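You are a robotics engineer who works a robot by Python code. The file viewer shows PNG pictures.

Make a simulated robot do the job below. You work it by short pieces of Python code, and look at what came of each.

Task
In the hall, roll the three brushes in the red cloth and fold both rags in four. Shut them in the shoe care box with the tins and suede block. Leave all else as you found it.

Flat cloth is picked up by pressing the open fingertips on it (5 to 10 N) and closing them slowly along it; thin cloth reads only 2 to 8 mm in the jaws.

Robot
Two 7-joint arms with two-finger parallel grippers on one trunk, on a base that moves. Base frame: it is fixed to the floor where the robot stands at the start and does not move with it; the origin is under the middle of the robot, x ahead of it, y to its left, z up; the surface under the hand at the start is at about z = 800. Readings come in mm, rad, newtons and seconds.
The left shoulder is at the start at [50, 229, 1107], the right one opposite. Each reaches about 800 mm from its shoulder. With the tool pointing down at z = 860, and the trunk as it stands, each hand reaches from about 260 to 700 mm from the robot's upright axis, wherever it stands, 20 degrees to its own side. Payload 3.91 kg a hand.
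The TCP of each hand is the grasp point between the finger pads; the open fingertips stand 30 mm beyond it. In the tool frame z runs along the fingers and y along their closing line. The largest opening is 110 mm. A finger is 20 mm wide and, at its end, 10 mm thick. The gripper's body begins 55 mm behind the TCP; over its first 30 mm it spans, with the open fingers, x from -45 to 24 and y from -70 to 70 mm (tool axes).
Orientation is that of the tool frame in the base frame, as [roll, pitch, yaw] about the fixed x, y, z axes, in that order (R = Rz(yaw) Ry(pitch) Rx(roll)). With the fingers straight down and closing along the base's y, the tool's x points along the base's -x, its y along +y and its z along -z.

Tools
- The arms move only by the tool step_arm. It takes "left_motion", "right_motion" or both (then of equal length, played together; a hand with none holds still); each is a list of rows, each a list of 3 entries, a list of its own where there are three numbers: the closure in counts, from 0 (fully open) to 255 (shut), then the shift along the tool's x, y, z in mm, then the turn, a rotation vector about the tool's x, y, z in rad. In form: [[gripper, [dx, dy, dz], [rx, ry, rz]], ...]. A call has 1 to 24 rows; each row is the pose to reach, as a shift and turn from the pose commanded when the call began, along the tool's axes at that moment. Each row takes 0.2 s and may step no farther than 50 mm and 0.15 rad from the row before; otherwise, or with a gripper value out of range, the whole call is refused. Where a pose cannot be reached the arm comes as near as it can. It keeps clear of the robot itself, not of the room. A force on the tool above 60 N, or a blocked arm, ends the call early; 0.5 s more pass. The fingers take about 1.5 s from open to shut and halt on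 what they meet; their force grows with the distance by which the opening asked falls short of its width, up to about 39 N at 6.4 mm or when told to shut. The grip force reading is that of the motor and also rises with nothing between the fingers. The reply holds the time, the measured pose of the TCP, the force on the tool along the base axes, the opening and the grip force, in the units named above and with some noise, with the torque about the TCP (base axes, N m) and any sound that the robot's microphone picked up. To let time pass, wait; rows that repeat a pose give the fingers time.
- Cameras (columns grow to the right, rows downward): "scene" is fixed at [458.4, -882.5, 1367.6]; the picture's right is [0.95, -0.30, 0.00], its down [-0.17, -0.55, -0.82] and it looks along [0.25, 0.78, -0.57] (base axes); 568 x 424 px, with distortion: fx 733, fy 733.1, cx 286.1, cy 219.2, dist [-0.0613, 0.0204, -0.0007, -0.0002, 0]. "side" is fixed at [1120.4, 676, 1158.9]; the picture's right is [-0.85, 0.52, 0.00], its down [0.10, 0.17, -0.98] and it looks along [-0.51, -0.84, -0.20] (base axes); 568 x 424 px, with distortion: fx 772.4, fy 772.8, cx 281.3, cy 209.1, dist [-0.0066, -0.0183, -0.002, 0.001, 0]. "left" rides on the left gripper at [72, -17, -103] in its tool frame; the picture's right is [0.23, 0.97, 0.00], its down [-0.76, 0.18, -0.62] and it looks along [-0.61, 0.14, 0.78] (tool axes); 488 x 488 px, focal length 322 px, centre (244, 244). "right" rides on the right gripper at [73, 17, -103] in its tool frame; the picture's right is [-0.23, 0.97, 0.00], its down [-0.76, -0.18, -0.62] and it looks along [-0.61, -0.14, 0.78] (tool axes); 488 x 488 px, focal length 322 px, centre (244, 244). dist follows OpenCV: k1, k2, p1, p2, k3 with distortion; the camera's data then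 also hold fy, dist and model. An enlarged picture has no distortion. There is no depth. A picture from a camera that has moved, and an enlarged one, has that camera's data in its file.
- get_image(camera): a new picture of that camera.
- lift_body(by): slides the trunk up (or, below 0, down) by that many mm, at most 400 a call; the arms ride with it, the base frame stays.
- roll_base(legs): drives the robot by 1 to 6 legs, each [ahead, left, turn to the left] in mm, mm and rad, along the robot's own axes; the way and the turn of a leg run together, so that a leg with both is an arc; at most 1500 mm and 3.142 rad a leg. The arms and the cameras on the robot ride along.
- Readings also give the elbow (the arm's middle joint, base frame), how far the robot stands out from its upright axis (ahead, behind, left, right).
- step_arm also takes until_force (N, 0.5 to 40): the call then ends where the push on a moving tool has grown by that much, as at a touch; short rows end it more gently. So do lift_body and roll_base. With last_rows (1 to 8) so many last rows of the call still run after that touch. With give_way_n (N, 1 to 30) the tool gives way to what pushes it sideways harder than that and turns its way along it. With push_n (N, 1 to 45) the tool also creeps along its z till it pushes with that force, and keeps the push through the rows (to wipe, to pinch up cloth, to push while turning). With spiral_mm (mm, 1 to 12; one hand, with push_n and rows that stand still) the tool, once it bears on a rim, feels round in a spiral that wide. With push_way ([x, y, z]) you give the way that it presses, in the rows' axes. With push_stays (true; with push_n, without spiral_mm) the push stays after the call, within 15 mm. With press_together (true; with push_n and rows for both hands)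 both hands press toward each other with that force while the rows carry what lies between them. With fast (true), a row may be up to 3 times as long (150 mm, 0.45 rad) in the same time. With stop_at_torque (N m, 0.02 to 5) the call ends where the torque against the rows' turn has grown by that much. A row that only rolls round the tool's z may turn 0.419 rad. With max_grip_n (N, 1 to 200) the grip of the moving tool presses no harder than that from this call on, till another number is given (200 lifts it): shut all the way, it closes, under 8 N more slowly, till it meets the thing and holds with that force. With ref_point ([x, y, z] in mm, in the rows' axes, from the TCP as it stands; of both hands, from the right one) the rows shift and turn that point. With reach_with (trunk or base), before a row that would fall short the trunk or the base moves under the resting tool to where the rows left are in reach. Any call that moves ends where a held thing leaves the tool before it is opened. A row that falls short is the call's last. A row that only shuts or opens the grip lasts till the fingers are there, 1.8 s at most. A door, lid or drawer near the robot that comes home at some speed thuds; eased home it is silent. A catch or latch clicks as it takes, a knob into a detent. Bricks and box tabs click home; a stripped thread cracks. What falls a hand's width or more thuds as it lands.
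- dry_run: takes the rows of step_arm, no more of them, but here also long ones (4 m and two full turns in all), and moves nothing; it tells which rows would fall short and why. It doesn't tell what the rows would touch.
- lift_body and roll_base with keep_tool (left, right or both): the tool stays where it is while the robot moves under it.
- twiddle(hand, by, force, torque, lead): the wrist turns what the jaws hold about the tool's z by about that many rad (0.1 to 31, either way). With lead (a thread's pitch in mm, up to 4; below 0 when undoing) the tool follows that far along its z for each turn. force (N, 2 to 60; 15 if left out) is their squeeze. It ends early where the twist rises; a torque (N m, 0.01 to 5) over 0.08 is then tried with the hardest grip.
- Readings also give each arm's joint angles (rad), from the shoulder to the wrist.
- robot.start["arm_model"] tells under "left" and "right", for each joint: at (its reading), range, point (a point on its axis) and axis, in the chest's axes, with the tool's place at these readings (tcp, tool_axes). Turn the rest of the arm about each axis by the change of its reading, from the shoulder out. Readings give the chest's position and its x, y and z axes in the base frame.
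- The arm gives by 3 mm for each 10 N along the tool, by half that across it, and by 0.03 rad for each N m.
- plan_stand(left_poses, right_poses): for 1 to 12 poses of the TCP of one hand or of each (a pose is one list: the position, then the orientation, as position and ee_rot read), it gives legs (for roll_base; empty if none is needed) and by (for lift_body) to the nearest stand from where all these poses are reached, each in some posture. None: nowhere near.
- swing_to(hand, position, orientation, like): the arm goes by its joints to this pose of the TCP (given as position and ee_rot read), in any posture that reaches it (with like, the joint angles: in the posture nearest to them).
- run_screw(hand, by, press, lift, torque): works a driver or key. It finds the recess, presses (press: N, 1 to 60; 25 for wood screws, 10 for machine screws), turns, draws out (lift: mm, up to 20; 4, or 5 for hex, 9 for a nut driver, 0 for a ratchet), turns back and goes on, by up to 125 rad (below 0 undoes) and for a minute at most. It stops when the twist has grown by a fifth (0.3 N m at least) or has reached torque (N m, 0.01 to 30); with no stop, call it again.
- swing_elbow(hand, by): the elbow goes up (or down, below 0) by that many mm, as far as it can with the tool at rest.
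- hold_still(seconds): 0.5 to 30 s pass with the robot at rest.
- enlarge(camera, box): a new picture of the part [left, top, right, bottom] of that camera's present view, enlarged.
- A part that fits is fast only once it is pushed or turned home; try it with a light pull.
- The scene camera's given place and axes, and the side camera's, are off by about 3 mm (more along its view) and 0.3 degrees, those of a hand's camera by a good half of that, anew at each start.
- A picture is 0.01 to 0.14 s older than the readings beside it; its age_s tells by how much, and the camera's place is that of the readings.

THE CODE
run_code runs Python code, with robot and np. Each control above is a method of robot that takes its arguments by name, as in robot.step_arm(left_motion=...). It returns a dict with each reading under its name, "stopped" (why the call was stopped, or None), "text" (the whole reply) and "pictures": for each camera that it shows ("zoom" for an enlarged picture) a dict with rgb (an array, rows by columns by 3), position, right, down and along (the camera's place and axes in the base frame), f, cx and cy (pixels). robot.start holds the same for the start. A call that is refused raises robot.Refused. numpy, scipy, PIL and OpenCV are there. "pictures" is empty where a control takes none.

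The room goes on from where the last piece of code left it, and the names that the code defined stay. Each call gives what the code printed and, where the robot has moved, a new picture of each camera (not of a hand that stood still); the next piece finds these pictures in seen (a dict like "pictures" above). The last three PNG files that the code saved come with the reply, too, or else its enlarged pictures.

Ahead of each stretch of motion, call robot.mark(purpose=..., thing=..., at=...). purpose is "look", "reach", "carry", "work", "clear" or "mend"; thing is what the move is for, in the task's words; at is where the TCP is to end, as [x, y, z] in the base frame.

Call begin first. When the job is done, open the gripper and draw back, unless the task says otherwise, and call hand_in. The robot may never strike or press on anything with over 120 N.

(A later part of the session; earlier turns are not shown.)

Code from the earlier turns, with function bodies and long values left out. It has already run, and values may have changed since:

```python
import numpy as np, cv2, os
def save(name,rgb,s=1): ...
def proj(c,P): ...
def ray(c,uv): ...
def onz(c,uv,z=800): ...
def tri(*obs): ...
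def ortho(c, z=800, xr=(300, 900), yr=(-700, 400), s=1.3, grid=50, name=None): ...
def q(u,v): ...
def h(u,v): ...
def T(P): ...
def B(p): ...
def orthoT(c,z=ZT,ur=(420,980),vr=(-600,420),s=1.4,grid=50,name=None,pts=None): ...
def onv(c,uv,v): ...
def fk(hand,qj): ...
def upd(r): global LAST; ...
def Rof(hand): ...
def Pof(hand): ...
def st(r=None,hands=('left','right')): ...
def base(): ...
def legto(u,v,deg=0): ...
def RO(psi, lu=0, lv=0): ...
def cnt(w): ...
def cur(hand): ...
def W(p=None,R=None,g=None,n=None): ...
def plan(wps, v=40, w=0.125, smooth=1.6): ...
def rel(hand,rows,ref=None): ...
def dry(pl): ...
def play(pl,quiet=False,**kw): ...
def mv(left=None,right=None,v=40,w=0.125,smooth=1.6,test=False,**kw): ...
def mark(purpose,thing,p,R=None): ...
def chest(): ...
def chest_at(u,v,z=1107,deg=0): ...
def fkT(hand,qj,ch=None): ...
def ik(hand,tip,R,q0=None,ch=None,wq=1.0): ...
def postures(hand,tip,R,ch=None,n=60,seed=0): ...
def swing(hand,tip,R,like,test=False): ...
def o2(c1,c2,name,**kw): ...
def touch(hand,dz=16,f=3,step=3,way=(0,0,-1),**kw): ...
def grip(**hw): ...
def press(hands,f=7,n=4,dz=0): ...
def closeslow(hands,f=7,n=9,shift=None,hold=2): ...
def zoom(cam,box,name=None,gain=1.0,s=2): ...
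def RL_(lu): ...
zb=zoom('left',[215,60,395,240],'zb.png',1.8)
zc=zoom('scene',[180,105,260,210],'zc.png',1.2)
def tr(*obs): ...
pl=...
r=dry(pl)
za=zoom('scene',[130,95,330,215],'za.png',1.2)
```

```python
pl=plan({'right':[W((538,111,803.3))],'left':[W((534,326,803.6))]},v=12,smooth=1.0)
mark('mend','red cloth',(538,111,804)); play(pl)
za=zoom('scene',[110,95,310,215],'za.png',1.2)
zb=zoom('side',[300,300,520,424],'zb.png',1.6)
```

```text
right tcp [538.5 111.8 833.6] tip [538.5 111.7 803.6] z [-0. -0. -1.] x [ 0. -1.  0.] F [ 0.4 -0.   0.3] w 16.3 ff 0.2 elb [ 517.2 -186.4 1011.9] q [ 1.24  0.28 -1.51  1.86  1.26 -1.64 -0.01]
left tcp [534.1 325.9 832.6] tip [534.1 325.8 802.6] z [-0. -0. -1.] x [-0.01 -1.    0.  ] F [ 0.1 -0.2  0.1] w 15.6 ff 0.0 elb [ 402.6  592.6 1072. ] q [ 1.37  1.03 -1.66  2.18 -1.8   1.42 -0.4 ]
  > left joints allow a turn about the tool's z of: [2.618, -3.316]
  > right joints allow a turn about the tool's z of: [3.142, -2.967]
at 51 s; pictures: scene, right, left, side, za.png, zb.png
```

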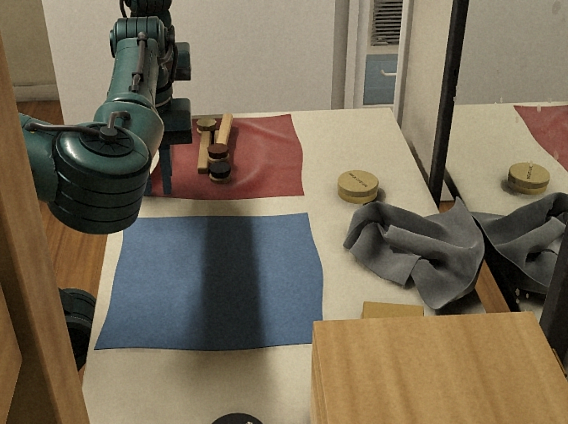

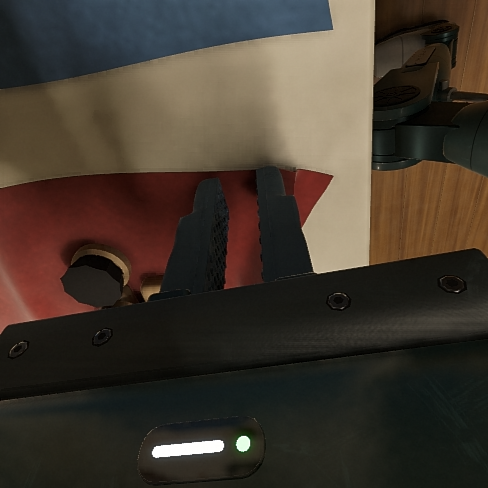

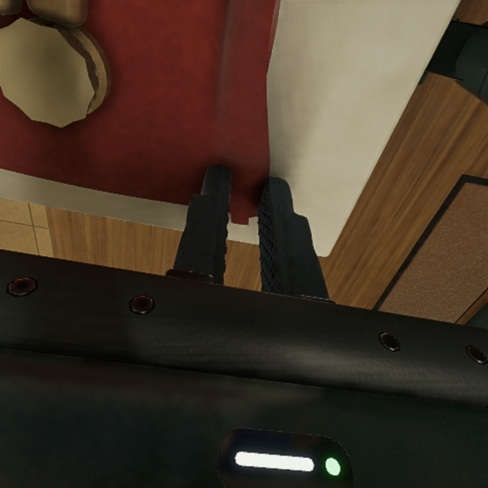

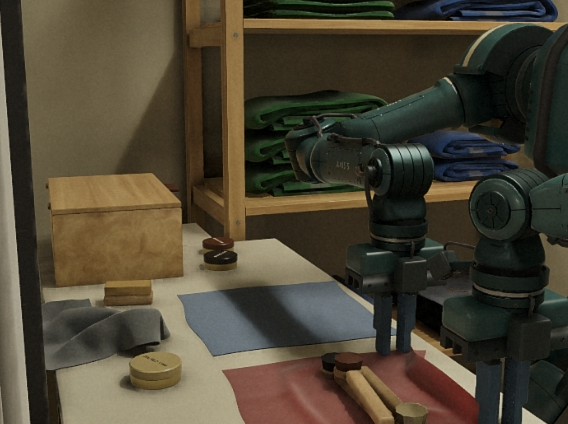

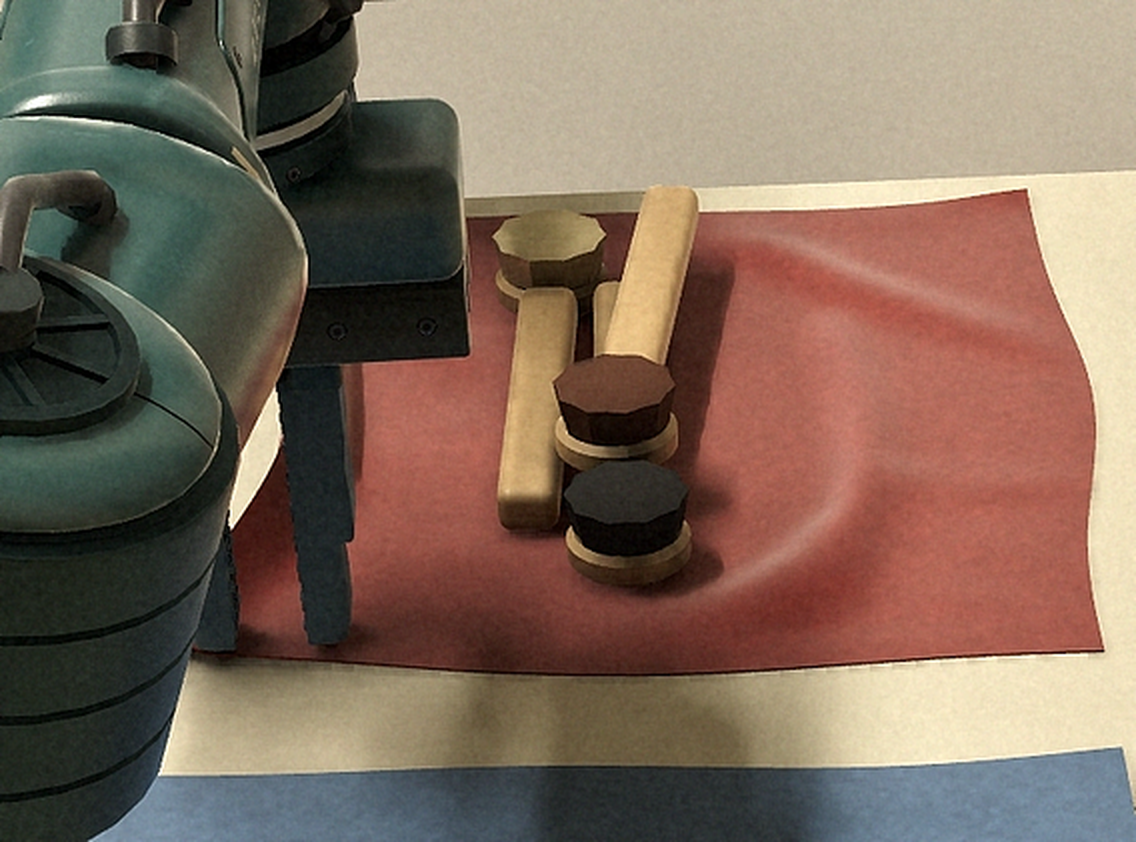

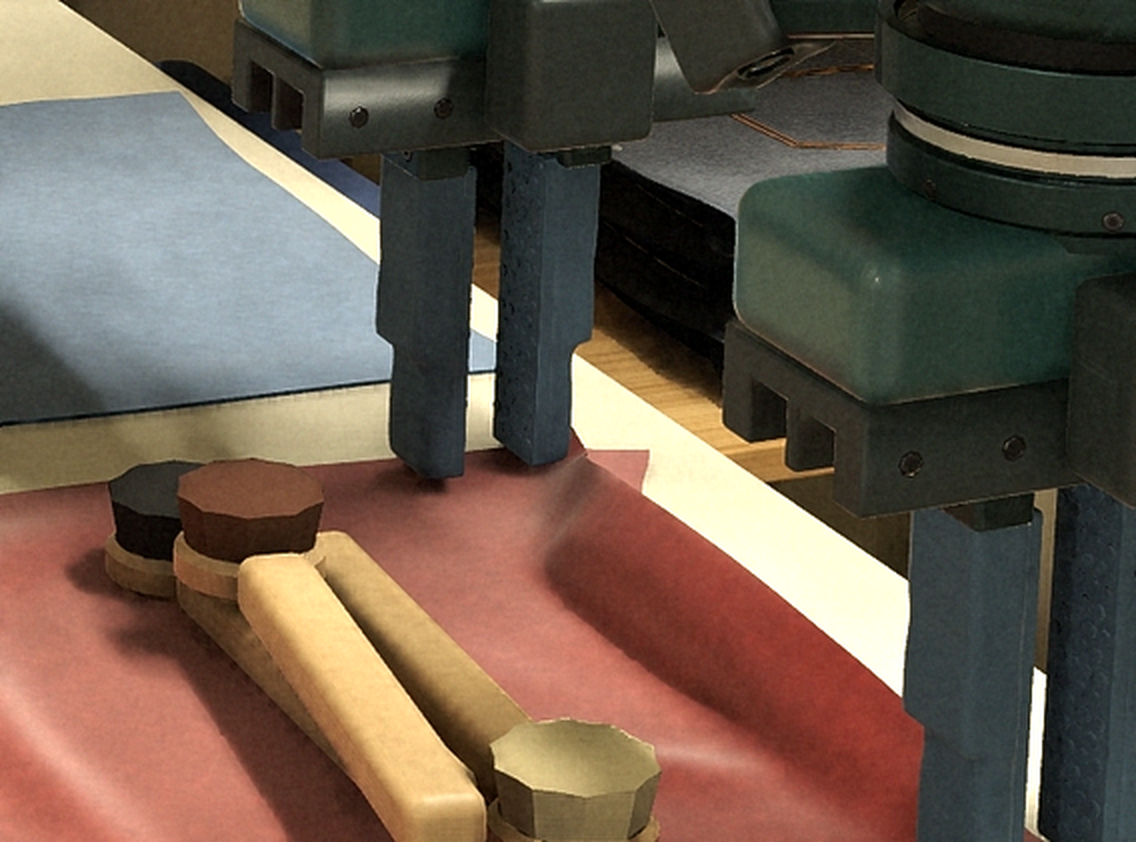

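```python
def bright(c,g): 
    d=dict(c); d['rgb']=np.clip(c['rgb']*float(g),0,255).astype(np.uint8); return d
zl=zoom('left',[120,0,360,240]); zr=zoom('right',[170,110,370,310])
o2(bright(zl,1.8),bright(zr,1.6),'o1.png',a=dict(z=803,ur=(470,620),vr=(230,360),s=6,grid=10),b=dict(z=803,ur=(470,620),vr=(70,190),s=6,grid=10))
```

```text
at 51 s; pictures: o1.png
```

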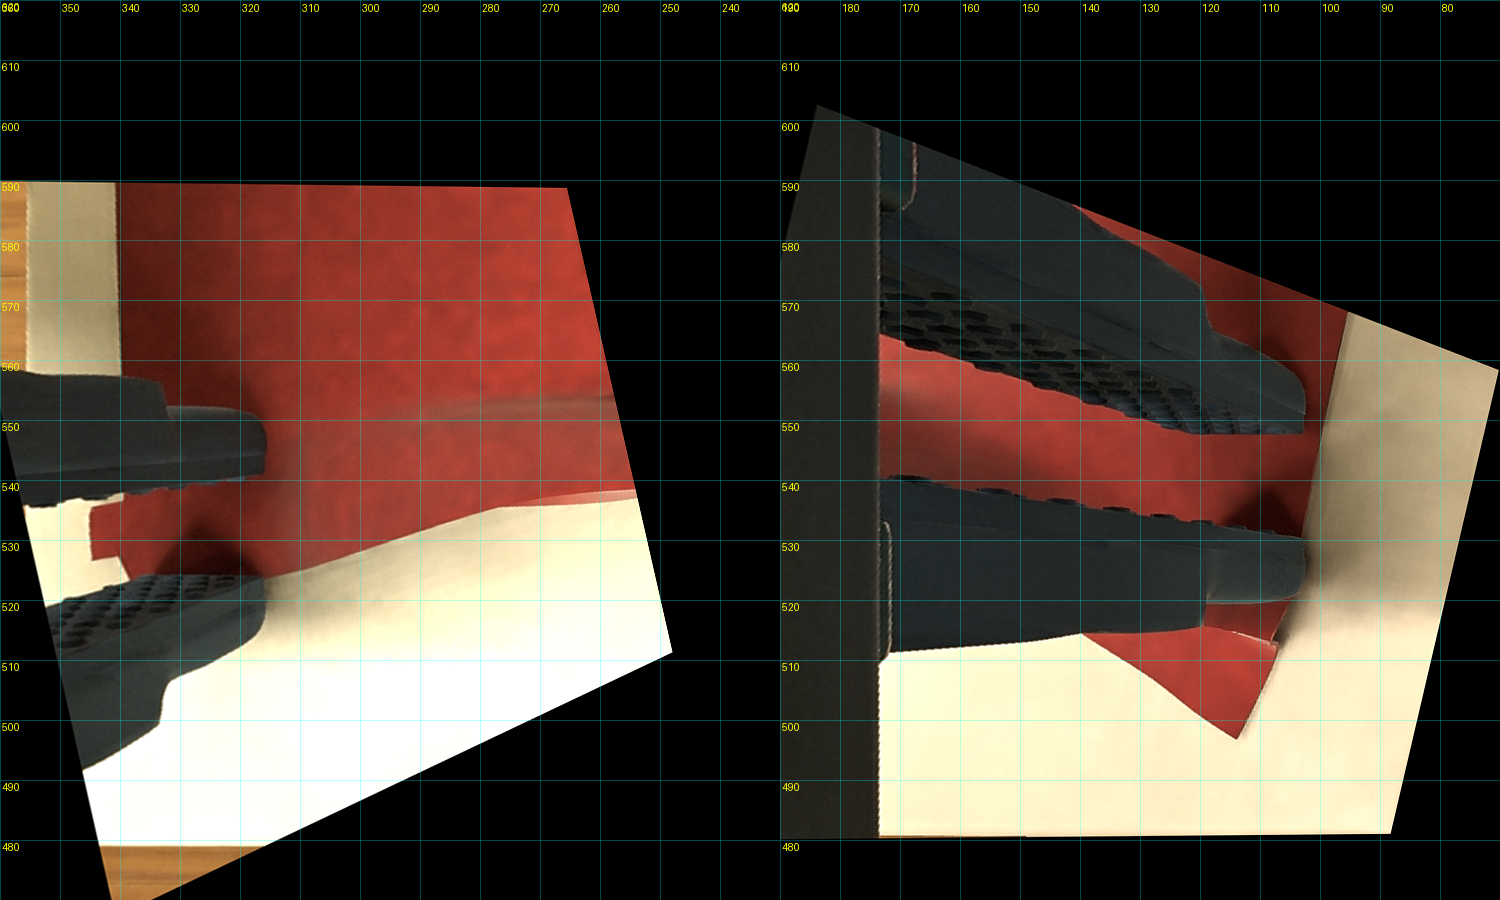

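```python
pl=plan({'right':[W((530,114,830),RO(-80),22),W((514,120,838),RO(-72))],'left':[W((540,330,828),RO(-95),20),W((555,345,842),RO(-100))]},v=20,smooth=1.0)
mark('mend','red cloth',(514,120,838)); play(pl)
zl=zoom('left',[100,0,380,280]); zr=zoom('right',[120,20,400,300])
o2(bright(zl,1.8),bright(zr,1.6),'o1.png',a=dict(z=803,ur=(470,620),vr=(240,370),s=6,grid=10),b=dict(z=803,ur=(470,620),vr=(80,200),s=6,grid=10))
zb=zoom('side',[340,320,560,424],'zb.png',1.6)
```

```text
right tcp [513.4 119.7 868.3] tip [513.5 119.8 838.3] z [ 0.  0. -1.] x [ 0.31 -0.95 -0.  ] F [ 0.2 -0.1 -0.1] w 22.3 ff 0.0 elb [ 524.  -179.9 1029.9] q [ 1.3   0.25 -1.48  1.95  1.33 -1.68 -0.22]
left tcp [554.8 345.  872.9] tip [555.  345.  842.9] z [ 0.01  0.   -1.  ] x [-0.17 -0.99 -0.  ] F [-0.1 -0.1  0.2] w 19.4 ff 0.1 elb [ 395.4  598.2 1089. ] q [ 1.46  1.07 -1.6   2.14 -1.7   1.49 -0.66]
  > left joints allow a turn about the tool's z of: [2.269, -3.665]
  > right joints allow a turn about the tool's z of: [3.316, -2.793]
at 52 s; pictures: scene, right, left, side, o1.png, zb.png
```

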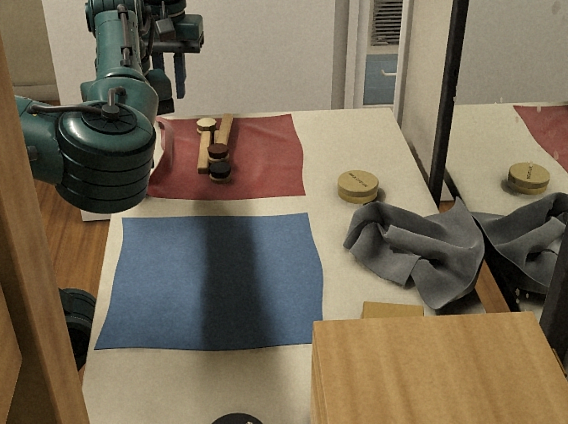

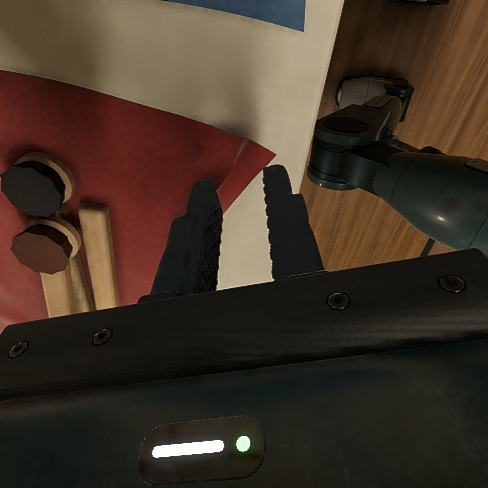

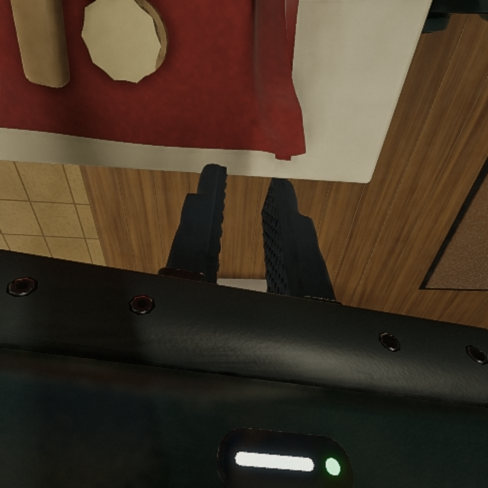

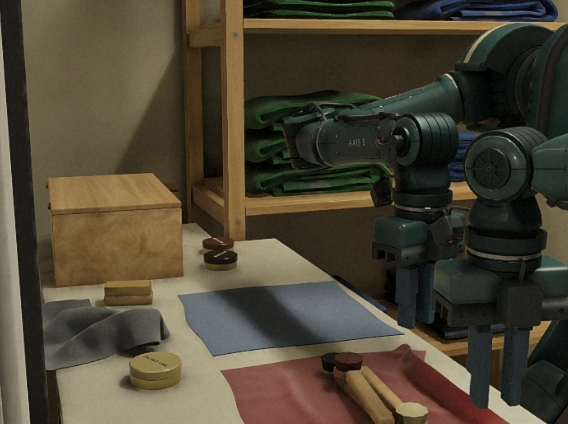

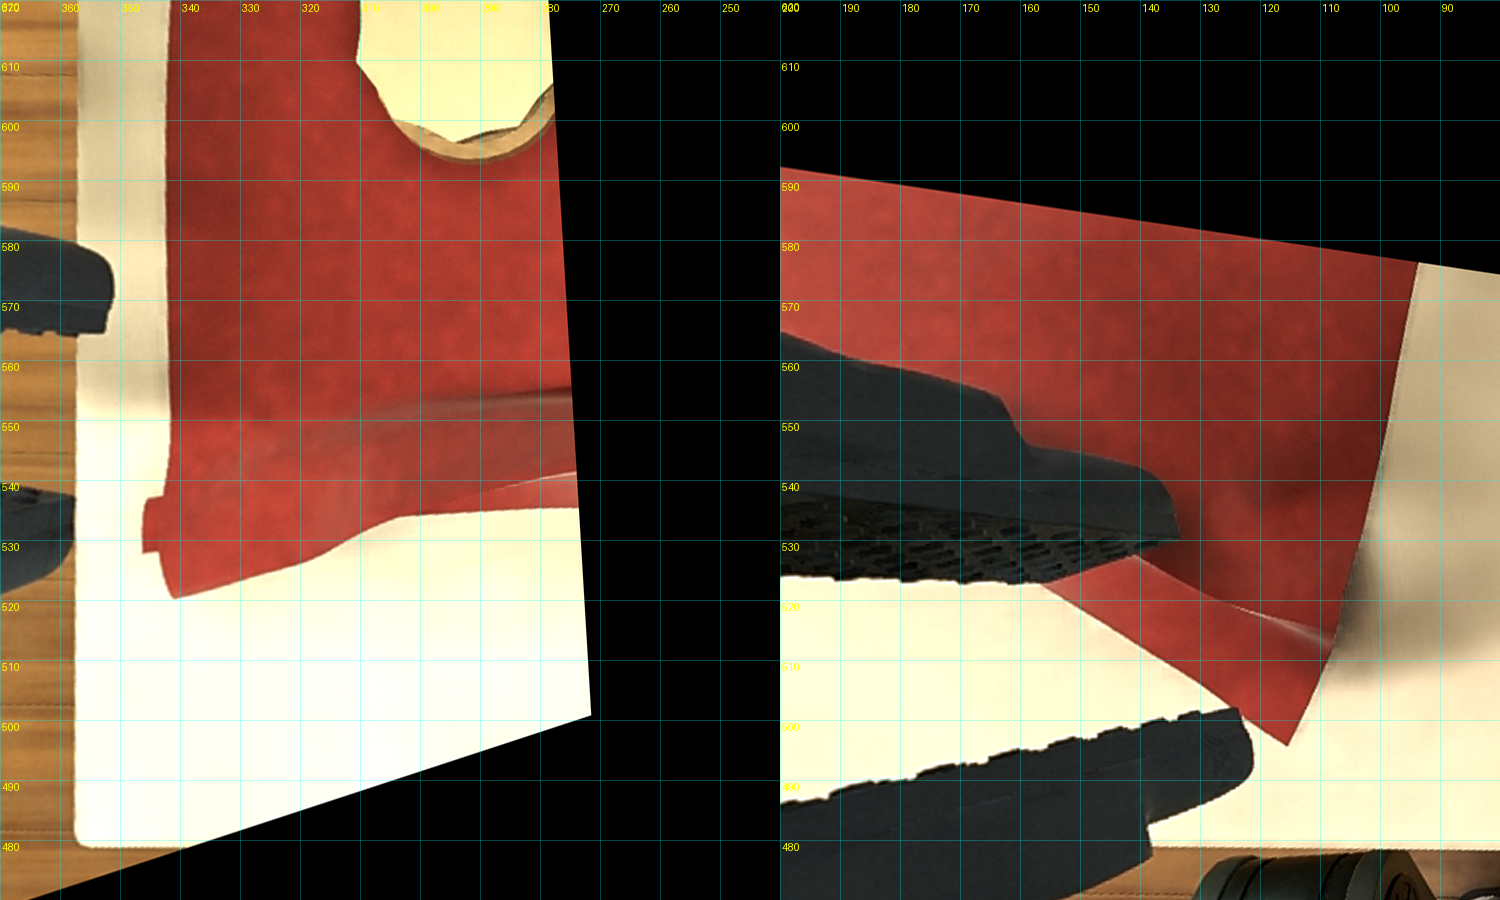

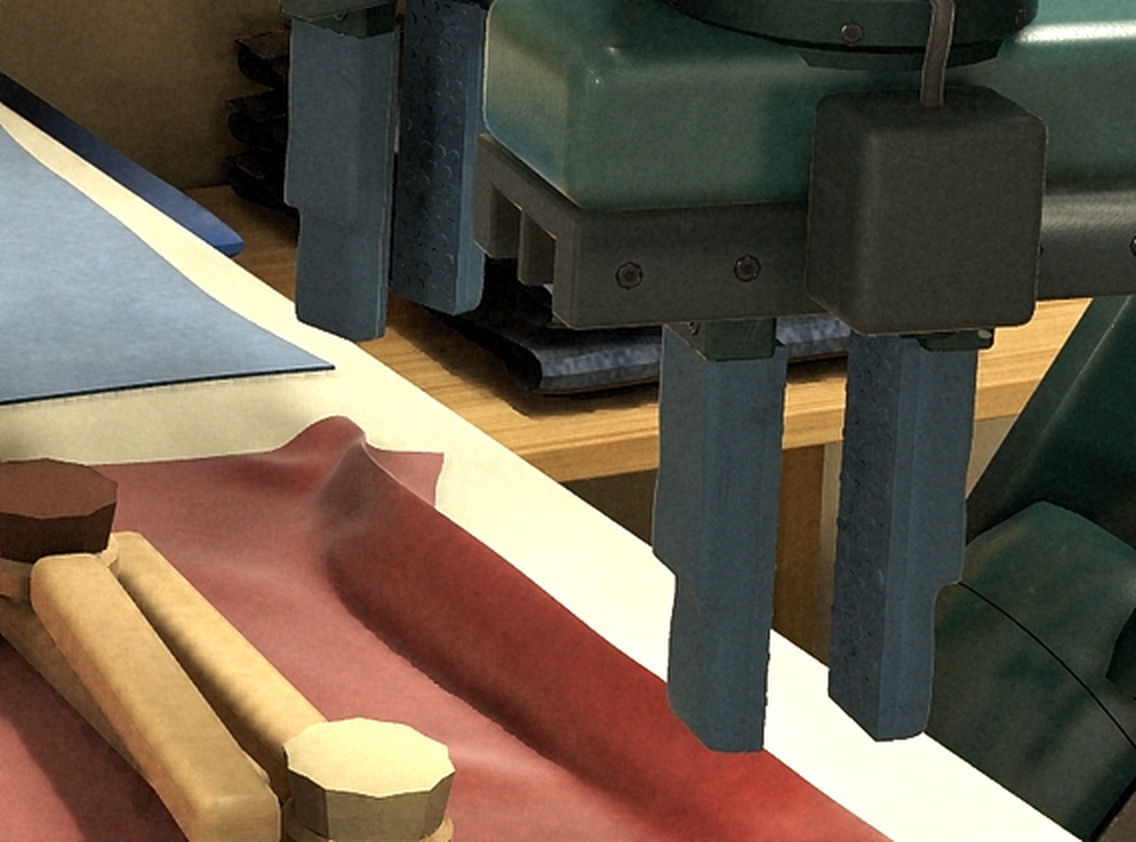

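```python
mark('mend','red cloth',(500,286,802))
r=mv([W((520,295,830),RL_(-3),0),W((517,286,805),RL_(-6)),W((537,286,804.3),n=2)],None,v=20,smooth=1.0)
p,R=cur('left')
pl={'left':[(p,R,0)]*3+[(p+[-d,0,0],R,0) for d in (4,10,17,24,31,36,38)]}
r=play(pl,push_n=3.5)
zl=zoom('left',[100,0,400,300])
orthoT(bright(zl,1.8),z=803,ur=(470,620),vr=(200,370),s=6,grid=10,name='o1.png')
zb=zoom('side',[340,320,560,424],'zb.png',1.6)
```

```text
left tcp [539.4 285.7 833.6] tip [536.2 285.8 803.8] z [-0.11  0.   -0.99] x [ 0. -1. -0.] F [-0.2 -0.1  0.2] w 0.0 ff 30.5 elb [ 443.5  558.5 1066.9] q [ 1.39  0.86 -1.66  2.08 -1.68  1.48 -0.35]
  > left joints allow a turn about the tool's z of: [2.618, -3.316]
left tcp [501.9 285.5 831.9] tip [498.9 285.6 802.1] z [-0.1   0.   -0.99] x [ 0. -1. -0.] F [ 0.9 -0.1  3.1] w 0.0 ff 30.2 elb [ 432.1  569.5 1064.1] q [ 1.36  0.91 -1.67  2.22 -1.73  1.47 -0.25]
  > left joints allow a turn about the tool's z of: [2.618, -3.316]
at 57 s; pictures: scene, left, side, o1.png, zb.png
```

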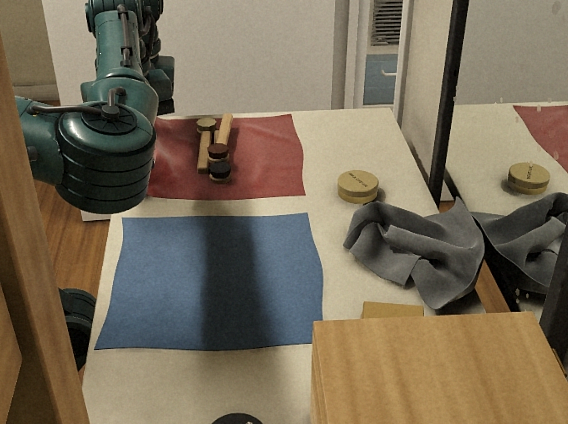

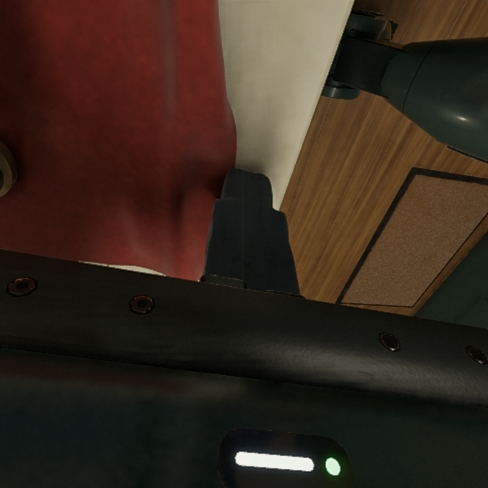

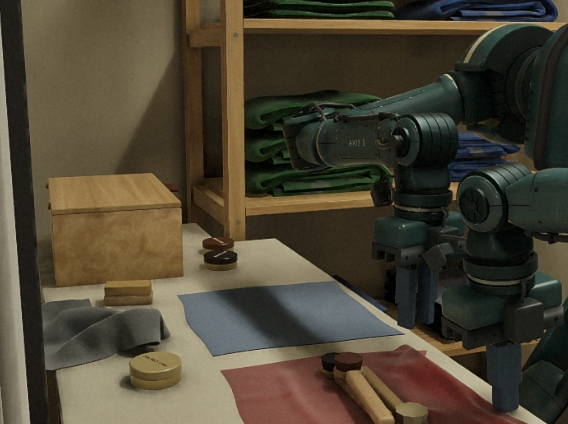

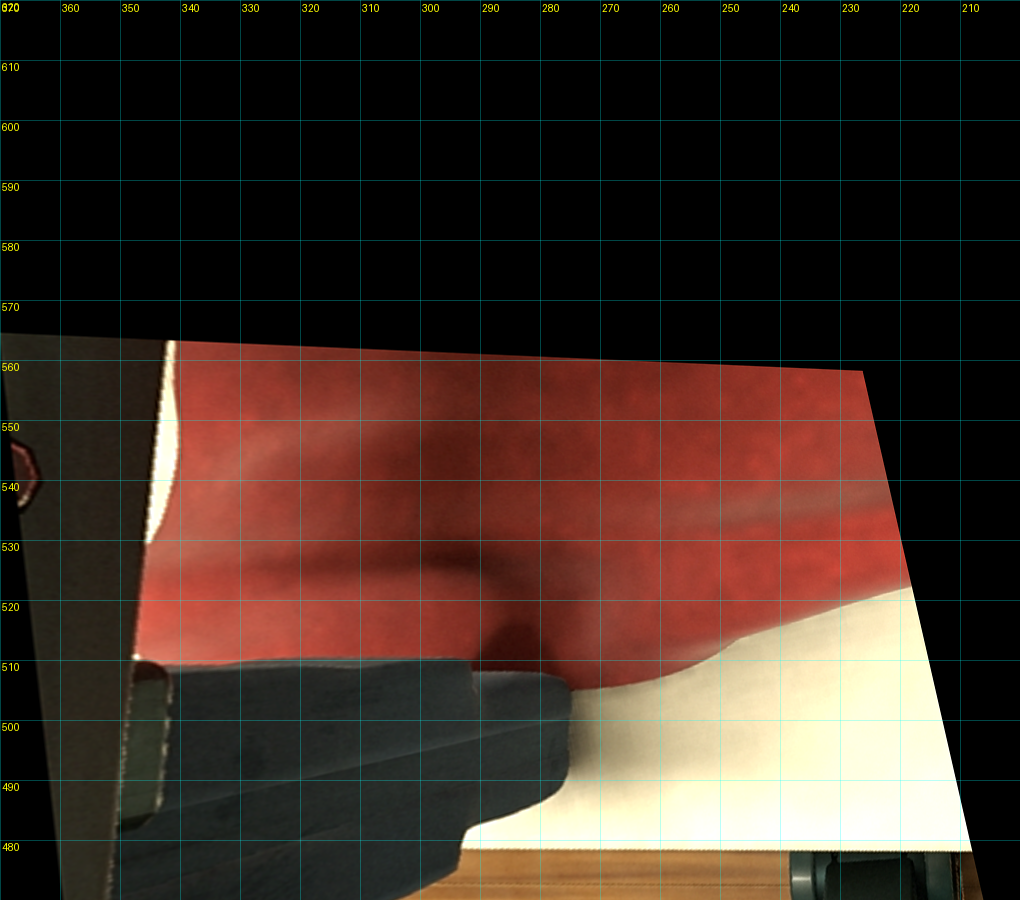

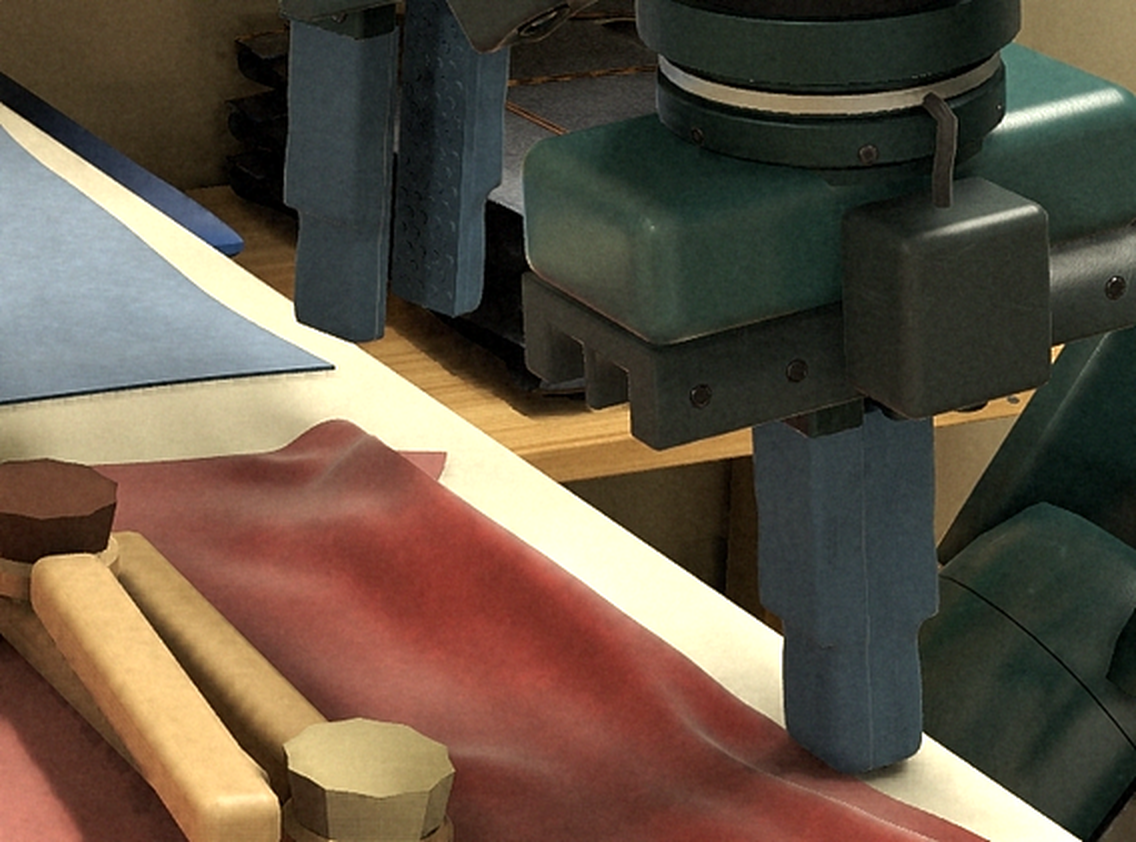

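```python
mark('reach','red cloth',(512,335,803))
r=mv([W((501,290,825),RO(-100),10),W((512,335,832),RO(-130),18)],None,v=25,smooth=1.0)
zl=zoom('left',[100,0,400,300])
orthoT(bright(zl,1.8),z=803,ur=(470,620),vr=(200,370),s=6,grid=10,name='o1.png')
zb=zoom('side',[340,320,560,424],'zb.png',1.6)
```

```text
left tcp [511.7 335.5 860.9] tip [511.4 335.6 830.9] z [-0.01  0.   -1.  ] x [-0.64 -0.77  0.  ] F [-0.2 -0.5  0. ] w 18.5 ff 0.0 elb [ 385.6  605.4 1086.2] q [ 1.44  1.11 -1.64  2.29 -1.74  1.47 -1.08]
  > left joints allow a turn about the tool's z of: [1.92, -4.014]
at 59 s; pictures: scene, left, side, o1.png, zb.png
```

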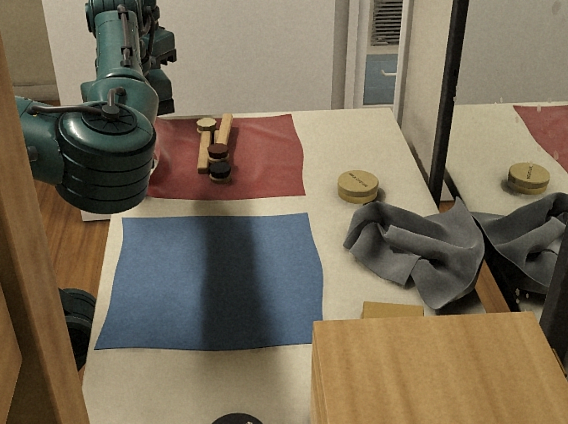

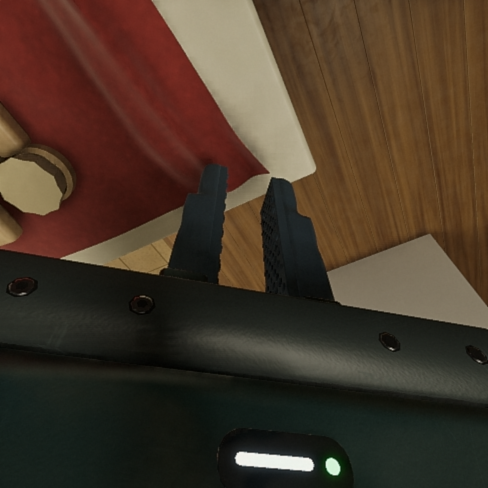

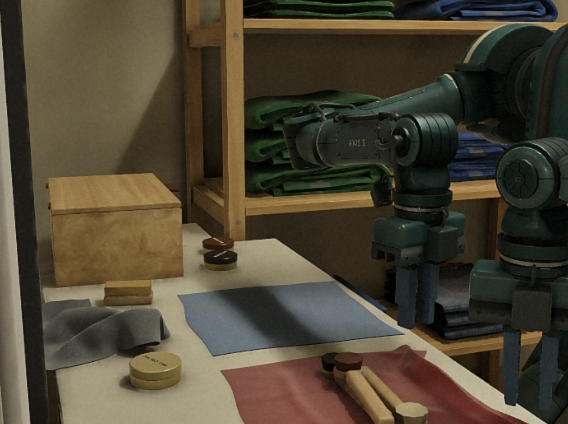

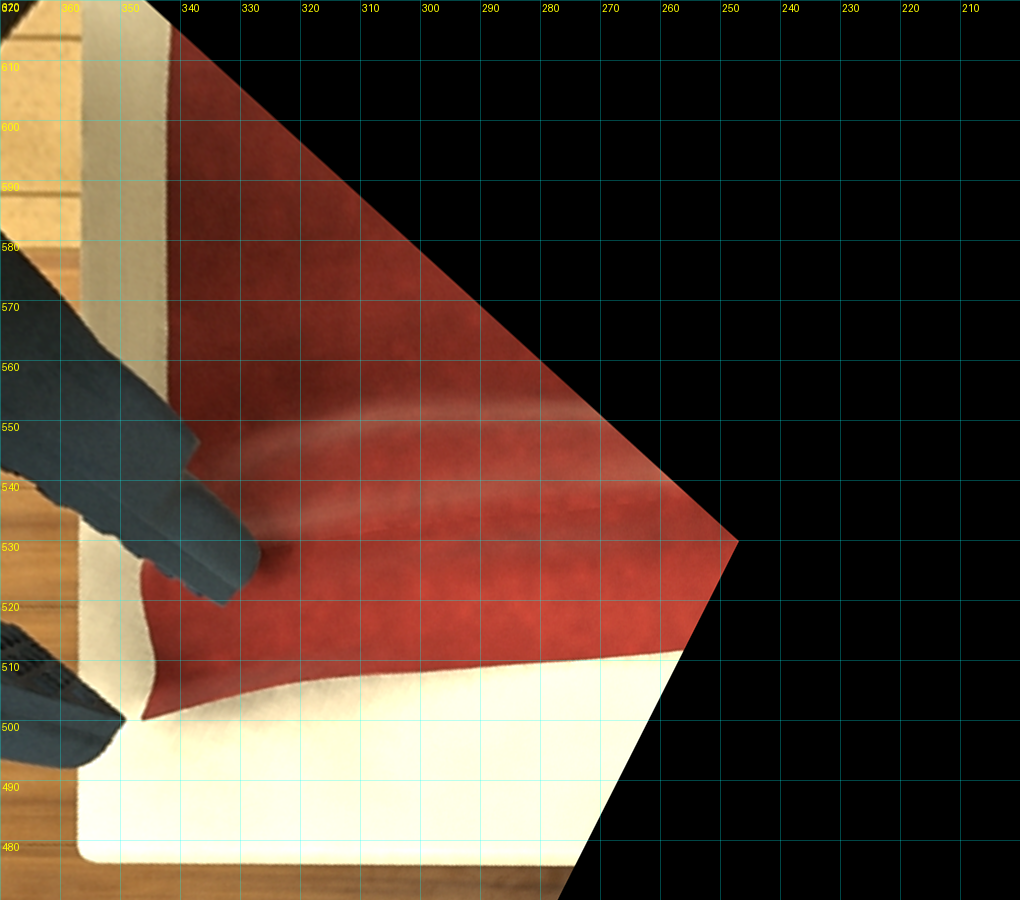

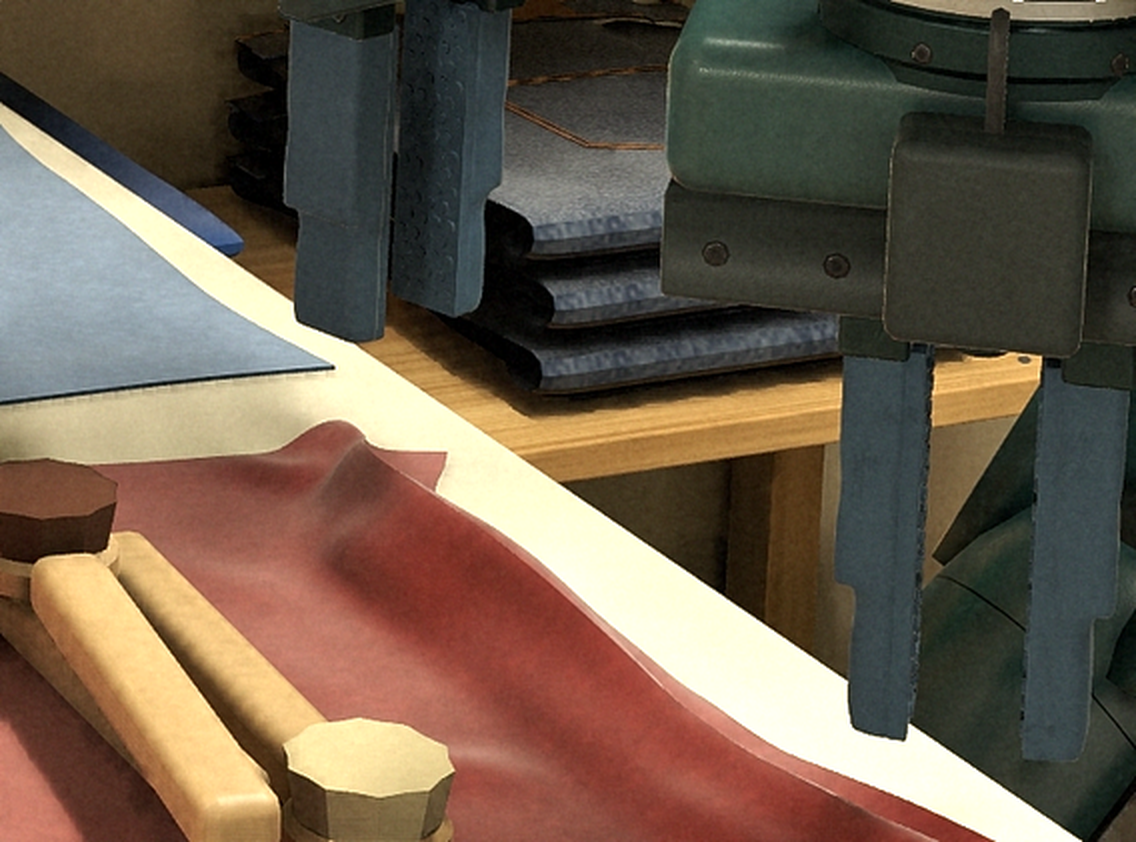

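```python
mark('reach','red cloth',(514.3,121.8,802))
r=mv([W((514.6,334,806),RO(-129),21)],[W((514.3,121.8,806),RO(-70),21)],v=16,smooth=1.0,quiet=True)
r=press(['left','right'],f=6,dz=2)
mark('work','red cloth',(514.3,121.8,801))
r=closeslow(['left','right'],f=6,n=6,hold=1)
zl=zoom('left',[140,60,340,260],'za.png',1.8,1.5); zr=zoom('right',[140,60,340,260],'zb.png',1.6,1.5)
```

```text
left tcp [514.2 333.9 831.2] tip [514.5 334.  801.2] z [ 0.01  0.   -1.  ] x [-0.63 -0.77 -0.01] F [-0.   0.7  8. ] w 20.4 ff 0.5 elb [ 388.4  601.8 1074.1] q [ 1.37  1.09 -1.68  2.26 -1.84  1.41 -1.06]
right tcp [514.3 122.5 830.7] tip [514.5 122.7 800.7] z [ 0.01  0.01 -1.  ] x [ 0.34 -0.94 -0.  ] F [ 1.5 -0.5  7.2] w 19.4 ff 0.5 elb [ 518.7 -179.1 1012. ] q [ 1.25  0.25 -1.55  1.92  1.25 -1.62 -0.26]
  > left joints allow a turn about the tool's z of: [1.92, -4.014]
  > right joints allow a turn about the tool's z of: [3.491, -2.793]
left tcp [515.2 333.3 831.3] tip [515.4 333.2 801.3] z [ 0.01 -0.   -1.  ] x [-0.63 -0.77 -0.  ] F [ 0.6 -1.   6.5] w 0.0 ff 29.7 elb [ 387.4  601.7 1073. ] q [ 1.36  1.09 -1.68  2.26 -1.83  1.4  -1.06]
right tcp [513.8 122.2 830.9] tip [513.9 122.4 800.9] z [ 0.    0.01 -1.  ] x [ 0.34 -0.94 -0.  ] F [ 0.5 -0.3  7.1] w 1.2 ff 39.2 elb [ 518.5 -179.1 1011. ] q [ 1.25  0.25 -1.54  1.91  1.25 -1.62 -0.27]
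  > left joints allow a turn about the tool's z of: [1.92, -4.014]
  > right joints allow a turn about the tool's z of: [3.491, -2.793]
at 64 s; pictures: scene, right, left, side, za.png, zb.png
```

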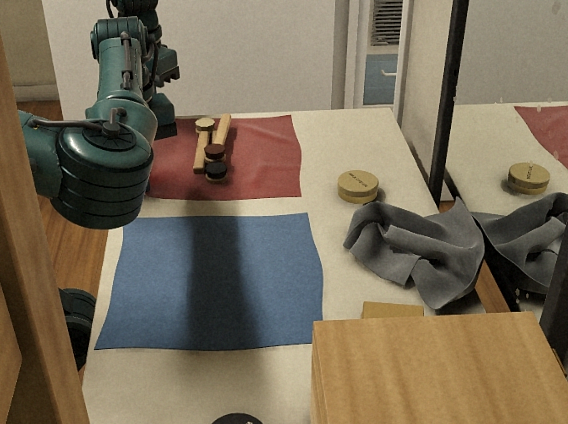

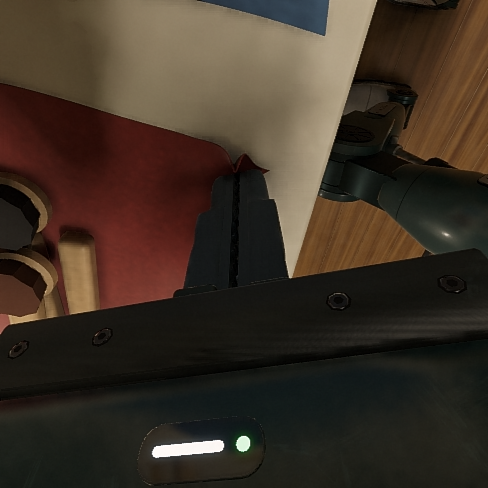

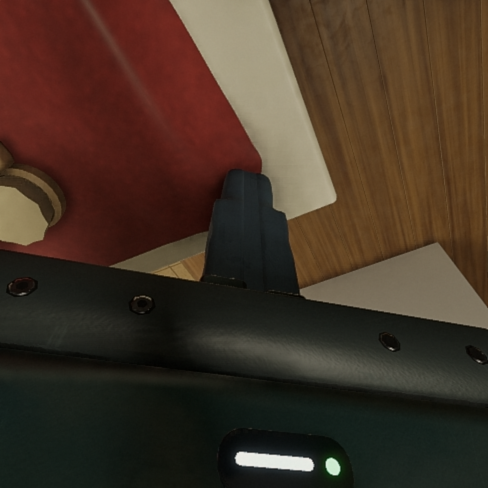

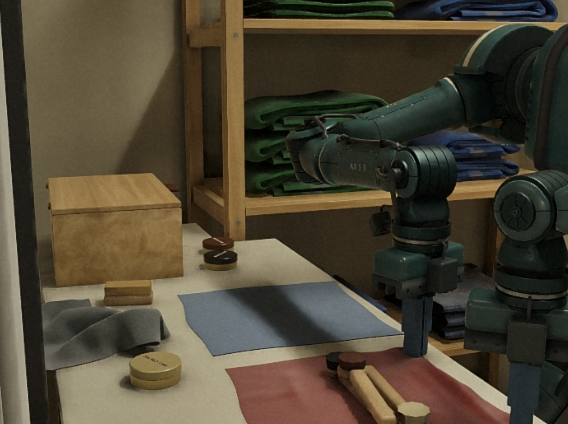

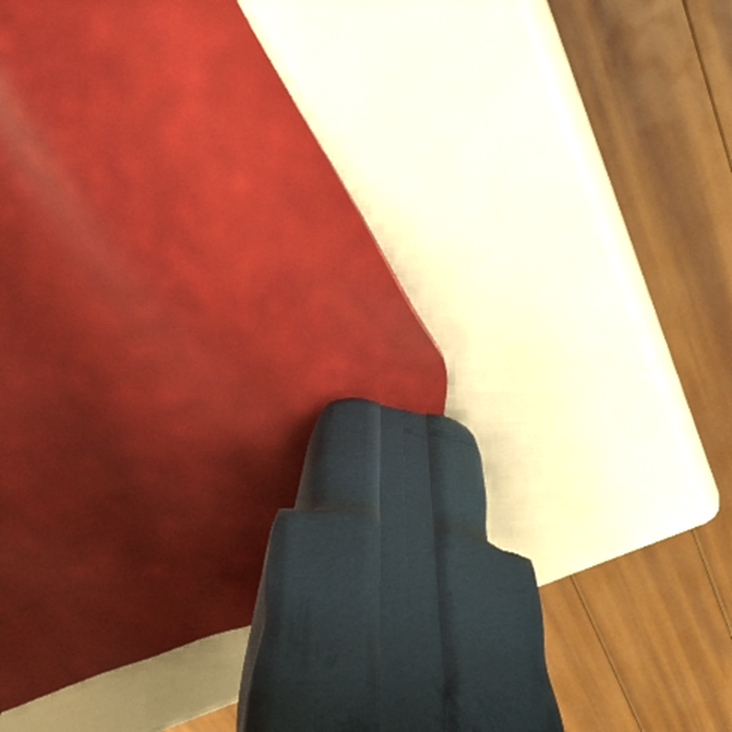

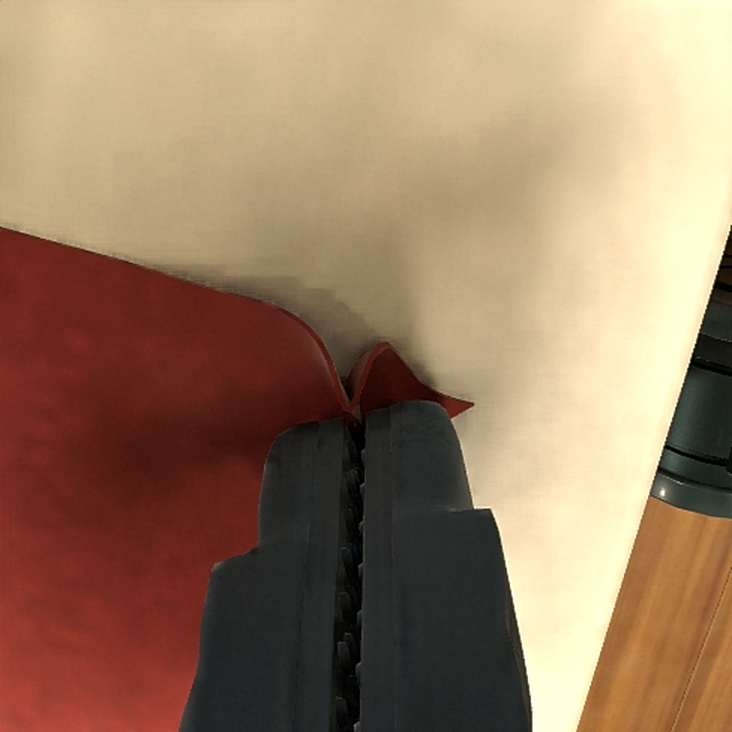

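```python
mark('mend','red cloth',(515,333,803))
r=mv([W((515,333,808),g=0,n=1),W((517,332,818),RO(-129),30,n=2)],None,v=16,smooth=0.6)
zl=zoom('left',[130,60,350,280])
orthoT(bright(zl,1.8),z=802,ur=(470,570),vr=(270,370),s=8,grid=10,name='o1.png')
```

```text
left tcp [516.5 332.8 845.8] tip [516.4 332.7 815.8] z [-0. -0. -1.] x [-0.62 -0.78  0.  ] F [ 0.  -0.1  0.1] w 30.5 ff 0.0 elb [ 389.4  602.1 1077.9] q [ 1.39  1.09 -1.65  2.26 -1.78  1.44 -1.06]
  > left joints allow a turn about the tool's z of: [1.92, -4.014]
at 65 s; pictures: scene, left, side, o1.png
```

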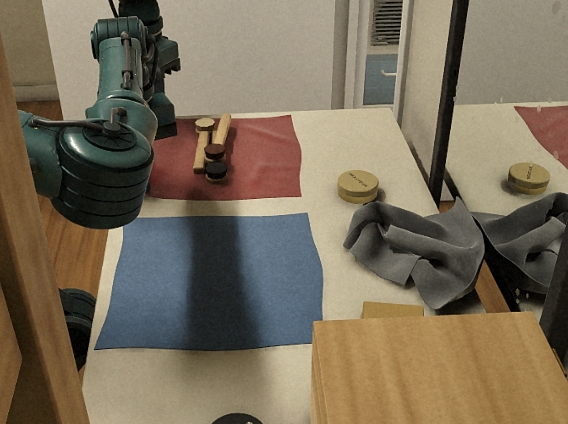

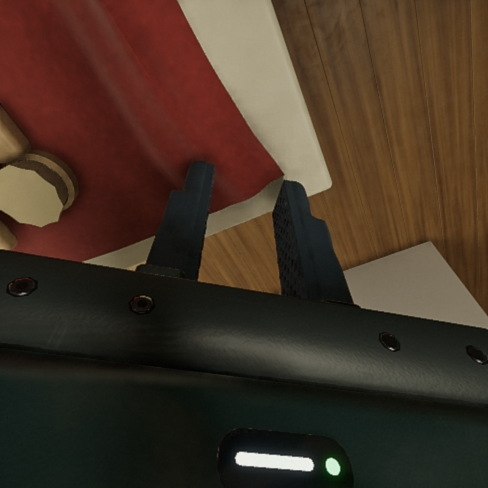

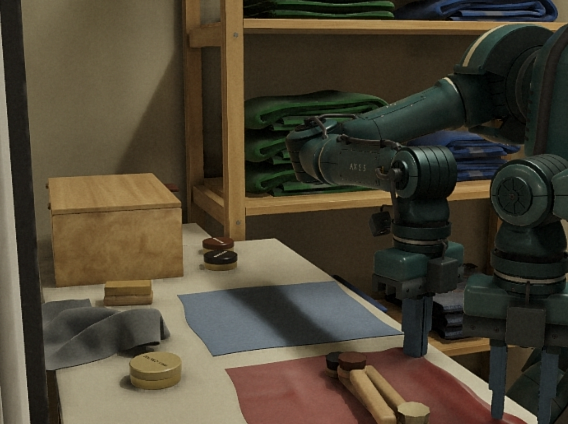

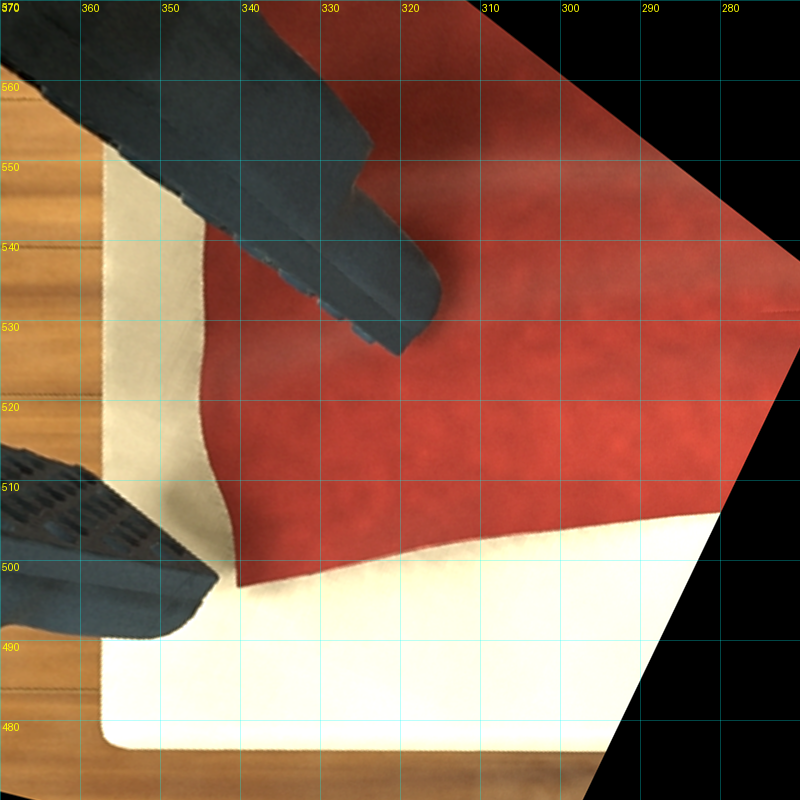

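```python
mark('mend','red cloth',(519.3,322.3,802))
r=mv([W((519.3,322.3,805.5),RO(-129),30)],None,v=12,smooth=0.8,quiet=True)
r=press(['left'],f=7,dz=2)
r=closeslow(['left'],f=7,n=8,hold=1)
zl=zoom('left',[140,60,340,260],'za.png',1.8,1.5)
```

```text
left tcp [519.7 322.  831. ] tip [519.7 322.2 801. ] z [ 0.    0.01 -1.  ] x [-0.63 -0.77 -0.  ] F [-0.9  0.8  7.1] w 30.2 ff 0.1 elb [ 401.5  592.6 1070.2] q [ 1.36  1.03 -1.66  2.23 -1.83  1.43 -1.03]
  > left joints allow a turn about the tool's z of: [1.92, -4.014]
left tcp [519.4 321.7 831.1] tip [519.5 321.8 801.1] z [ 0.  0. -1.] x [-0.63 -0.77 -0.  ] F [-0.4 -0.1  7. ] w 0.0 ff 30.2 elb [ 400.5  593.3 1070. ] q [ 1.36  1.04 -1.66  2.24 -1.83  1.43 -1.03]
  > left joints allow a turn about the tool's z of: [1.92, -4.014]
at 71 s; pictures: scene, left, side, za.png
```

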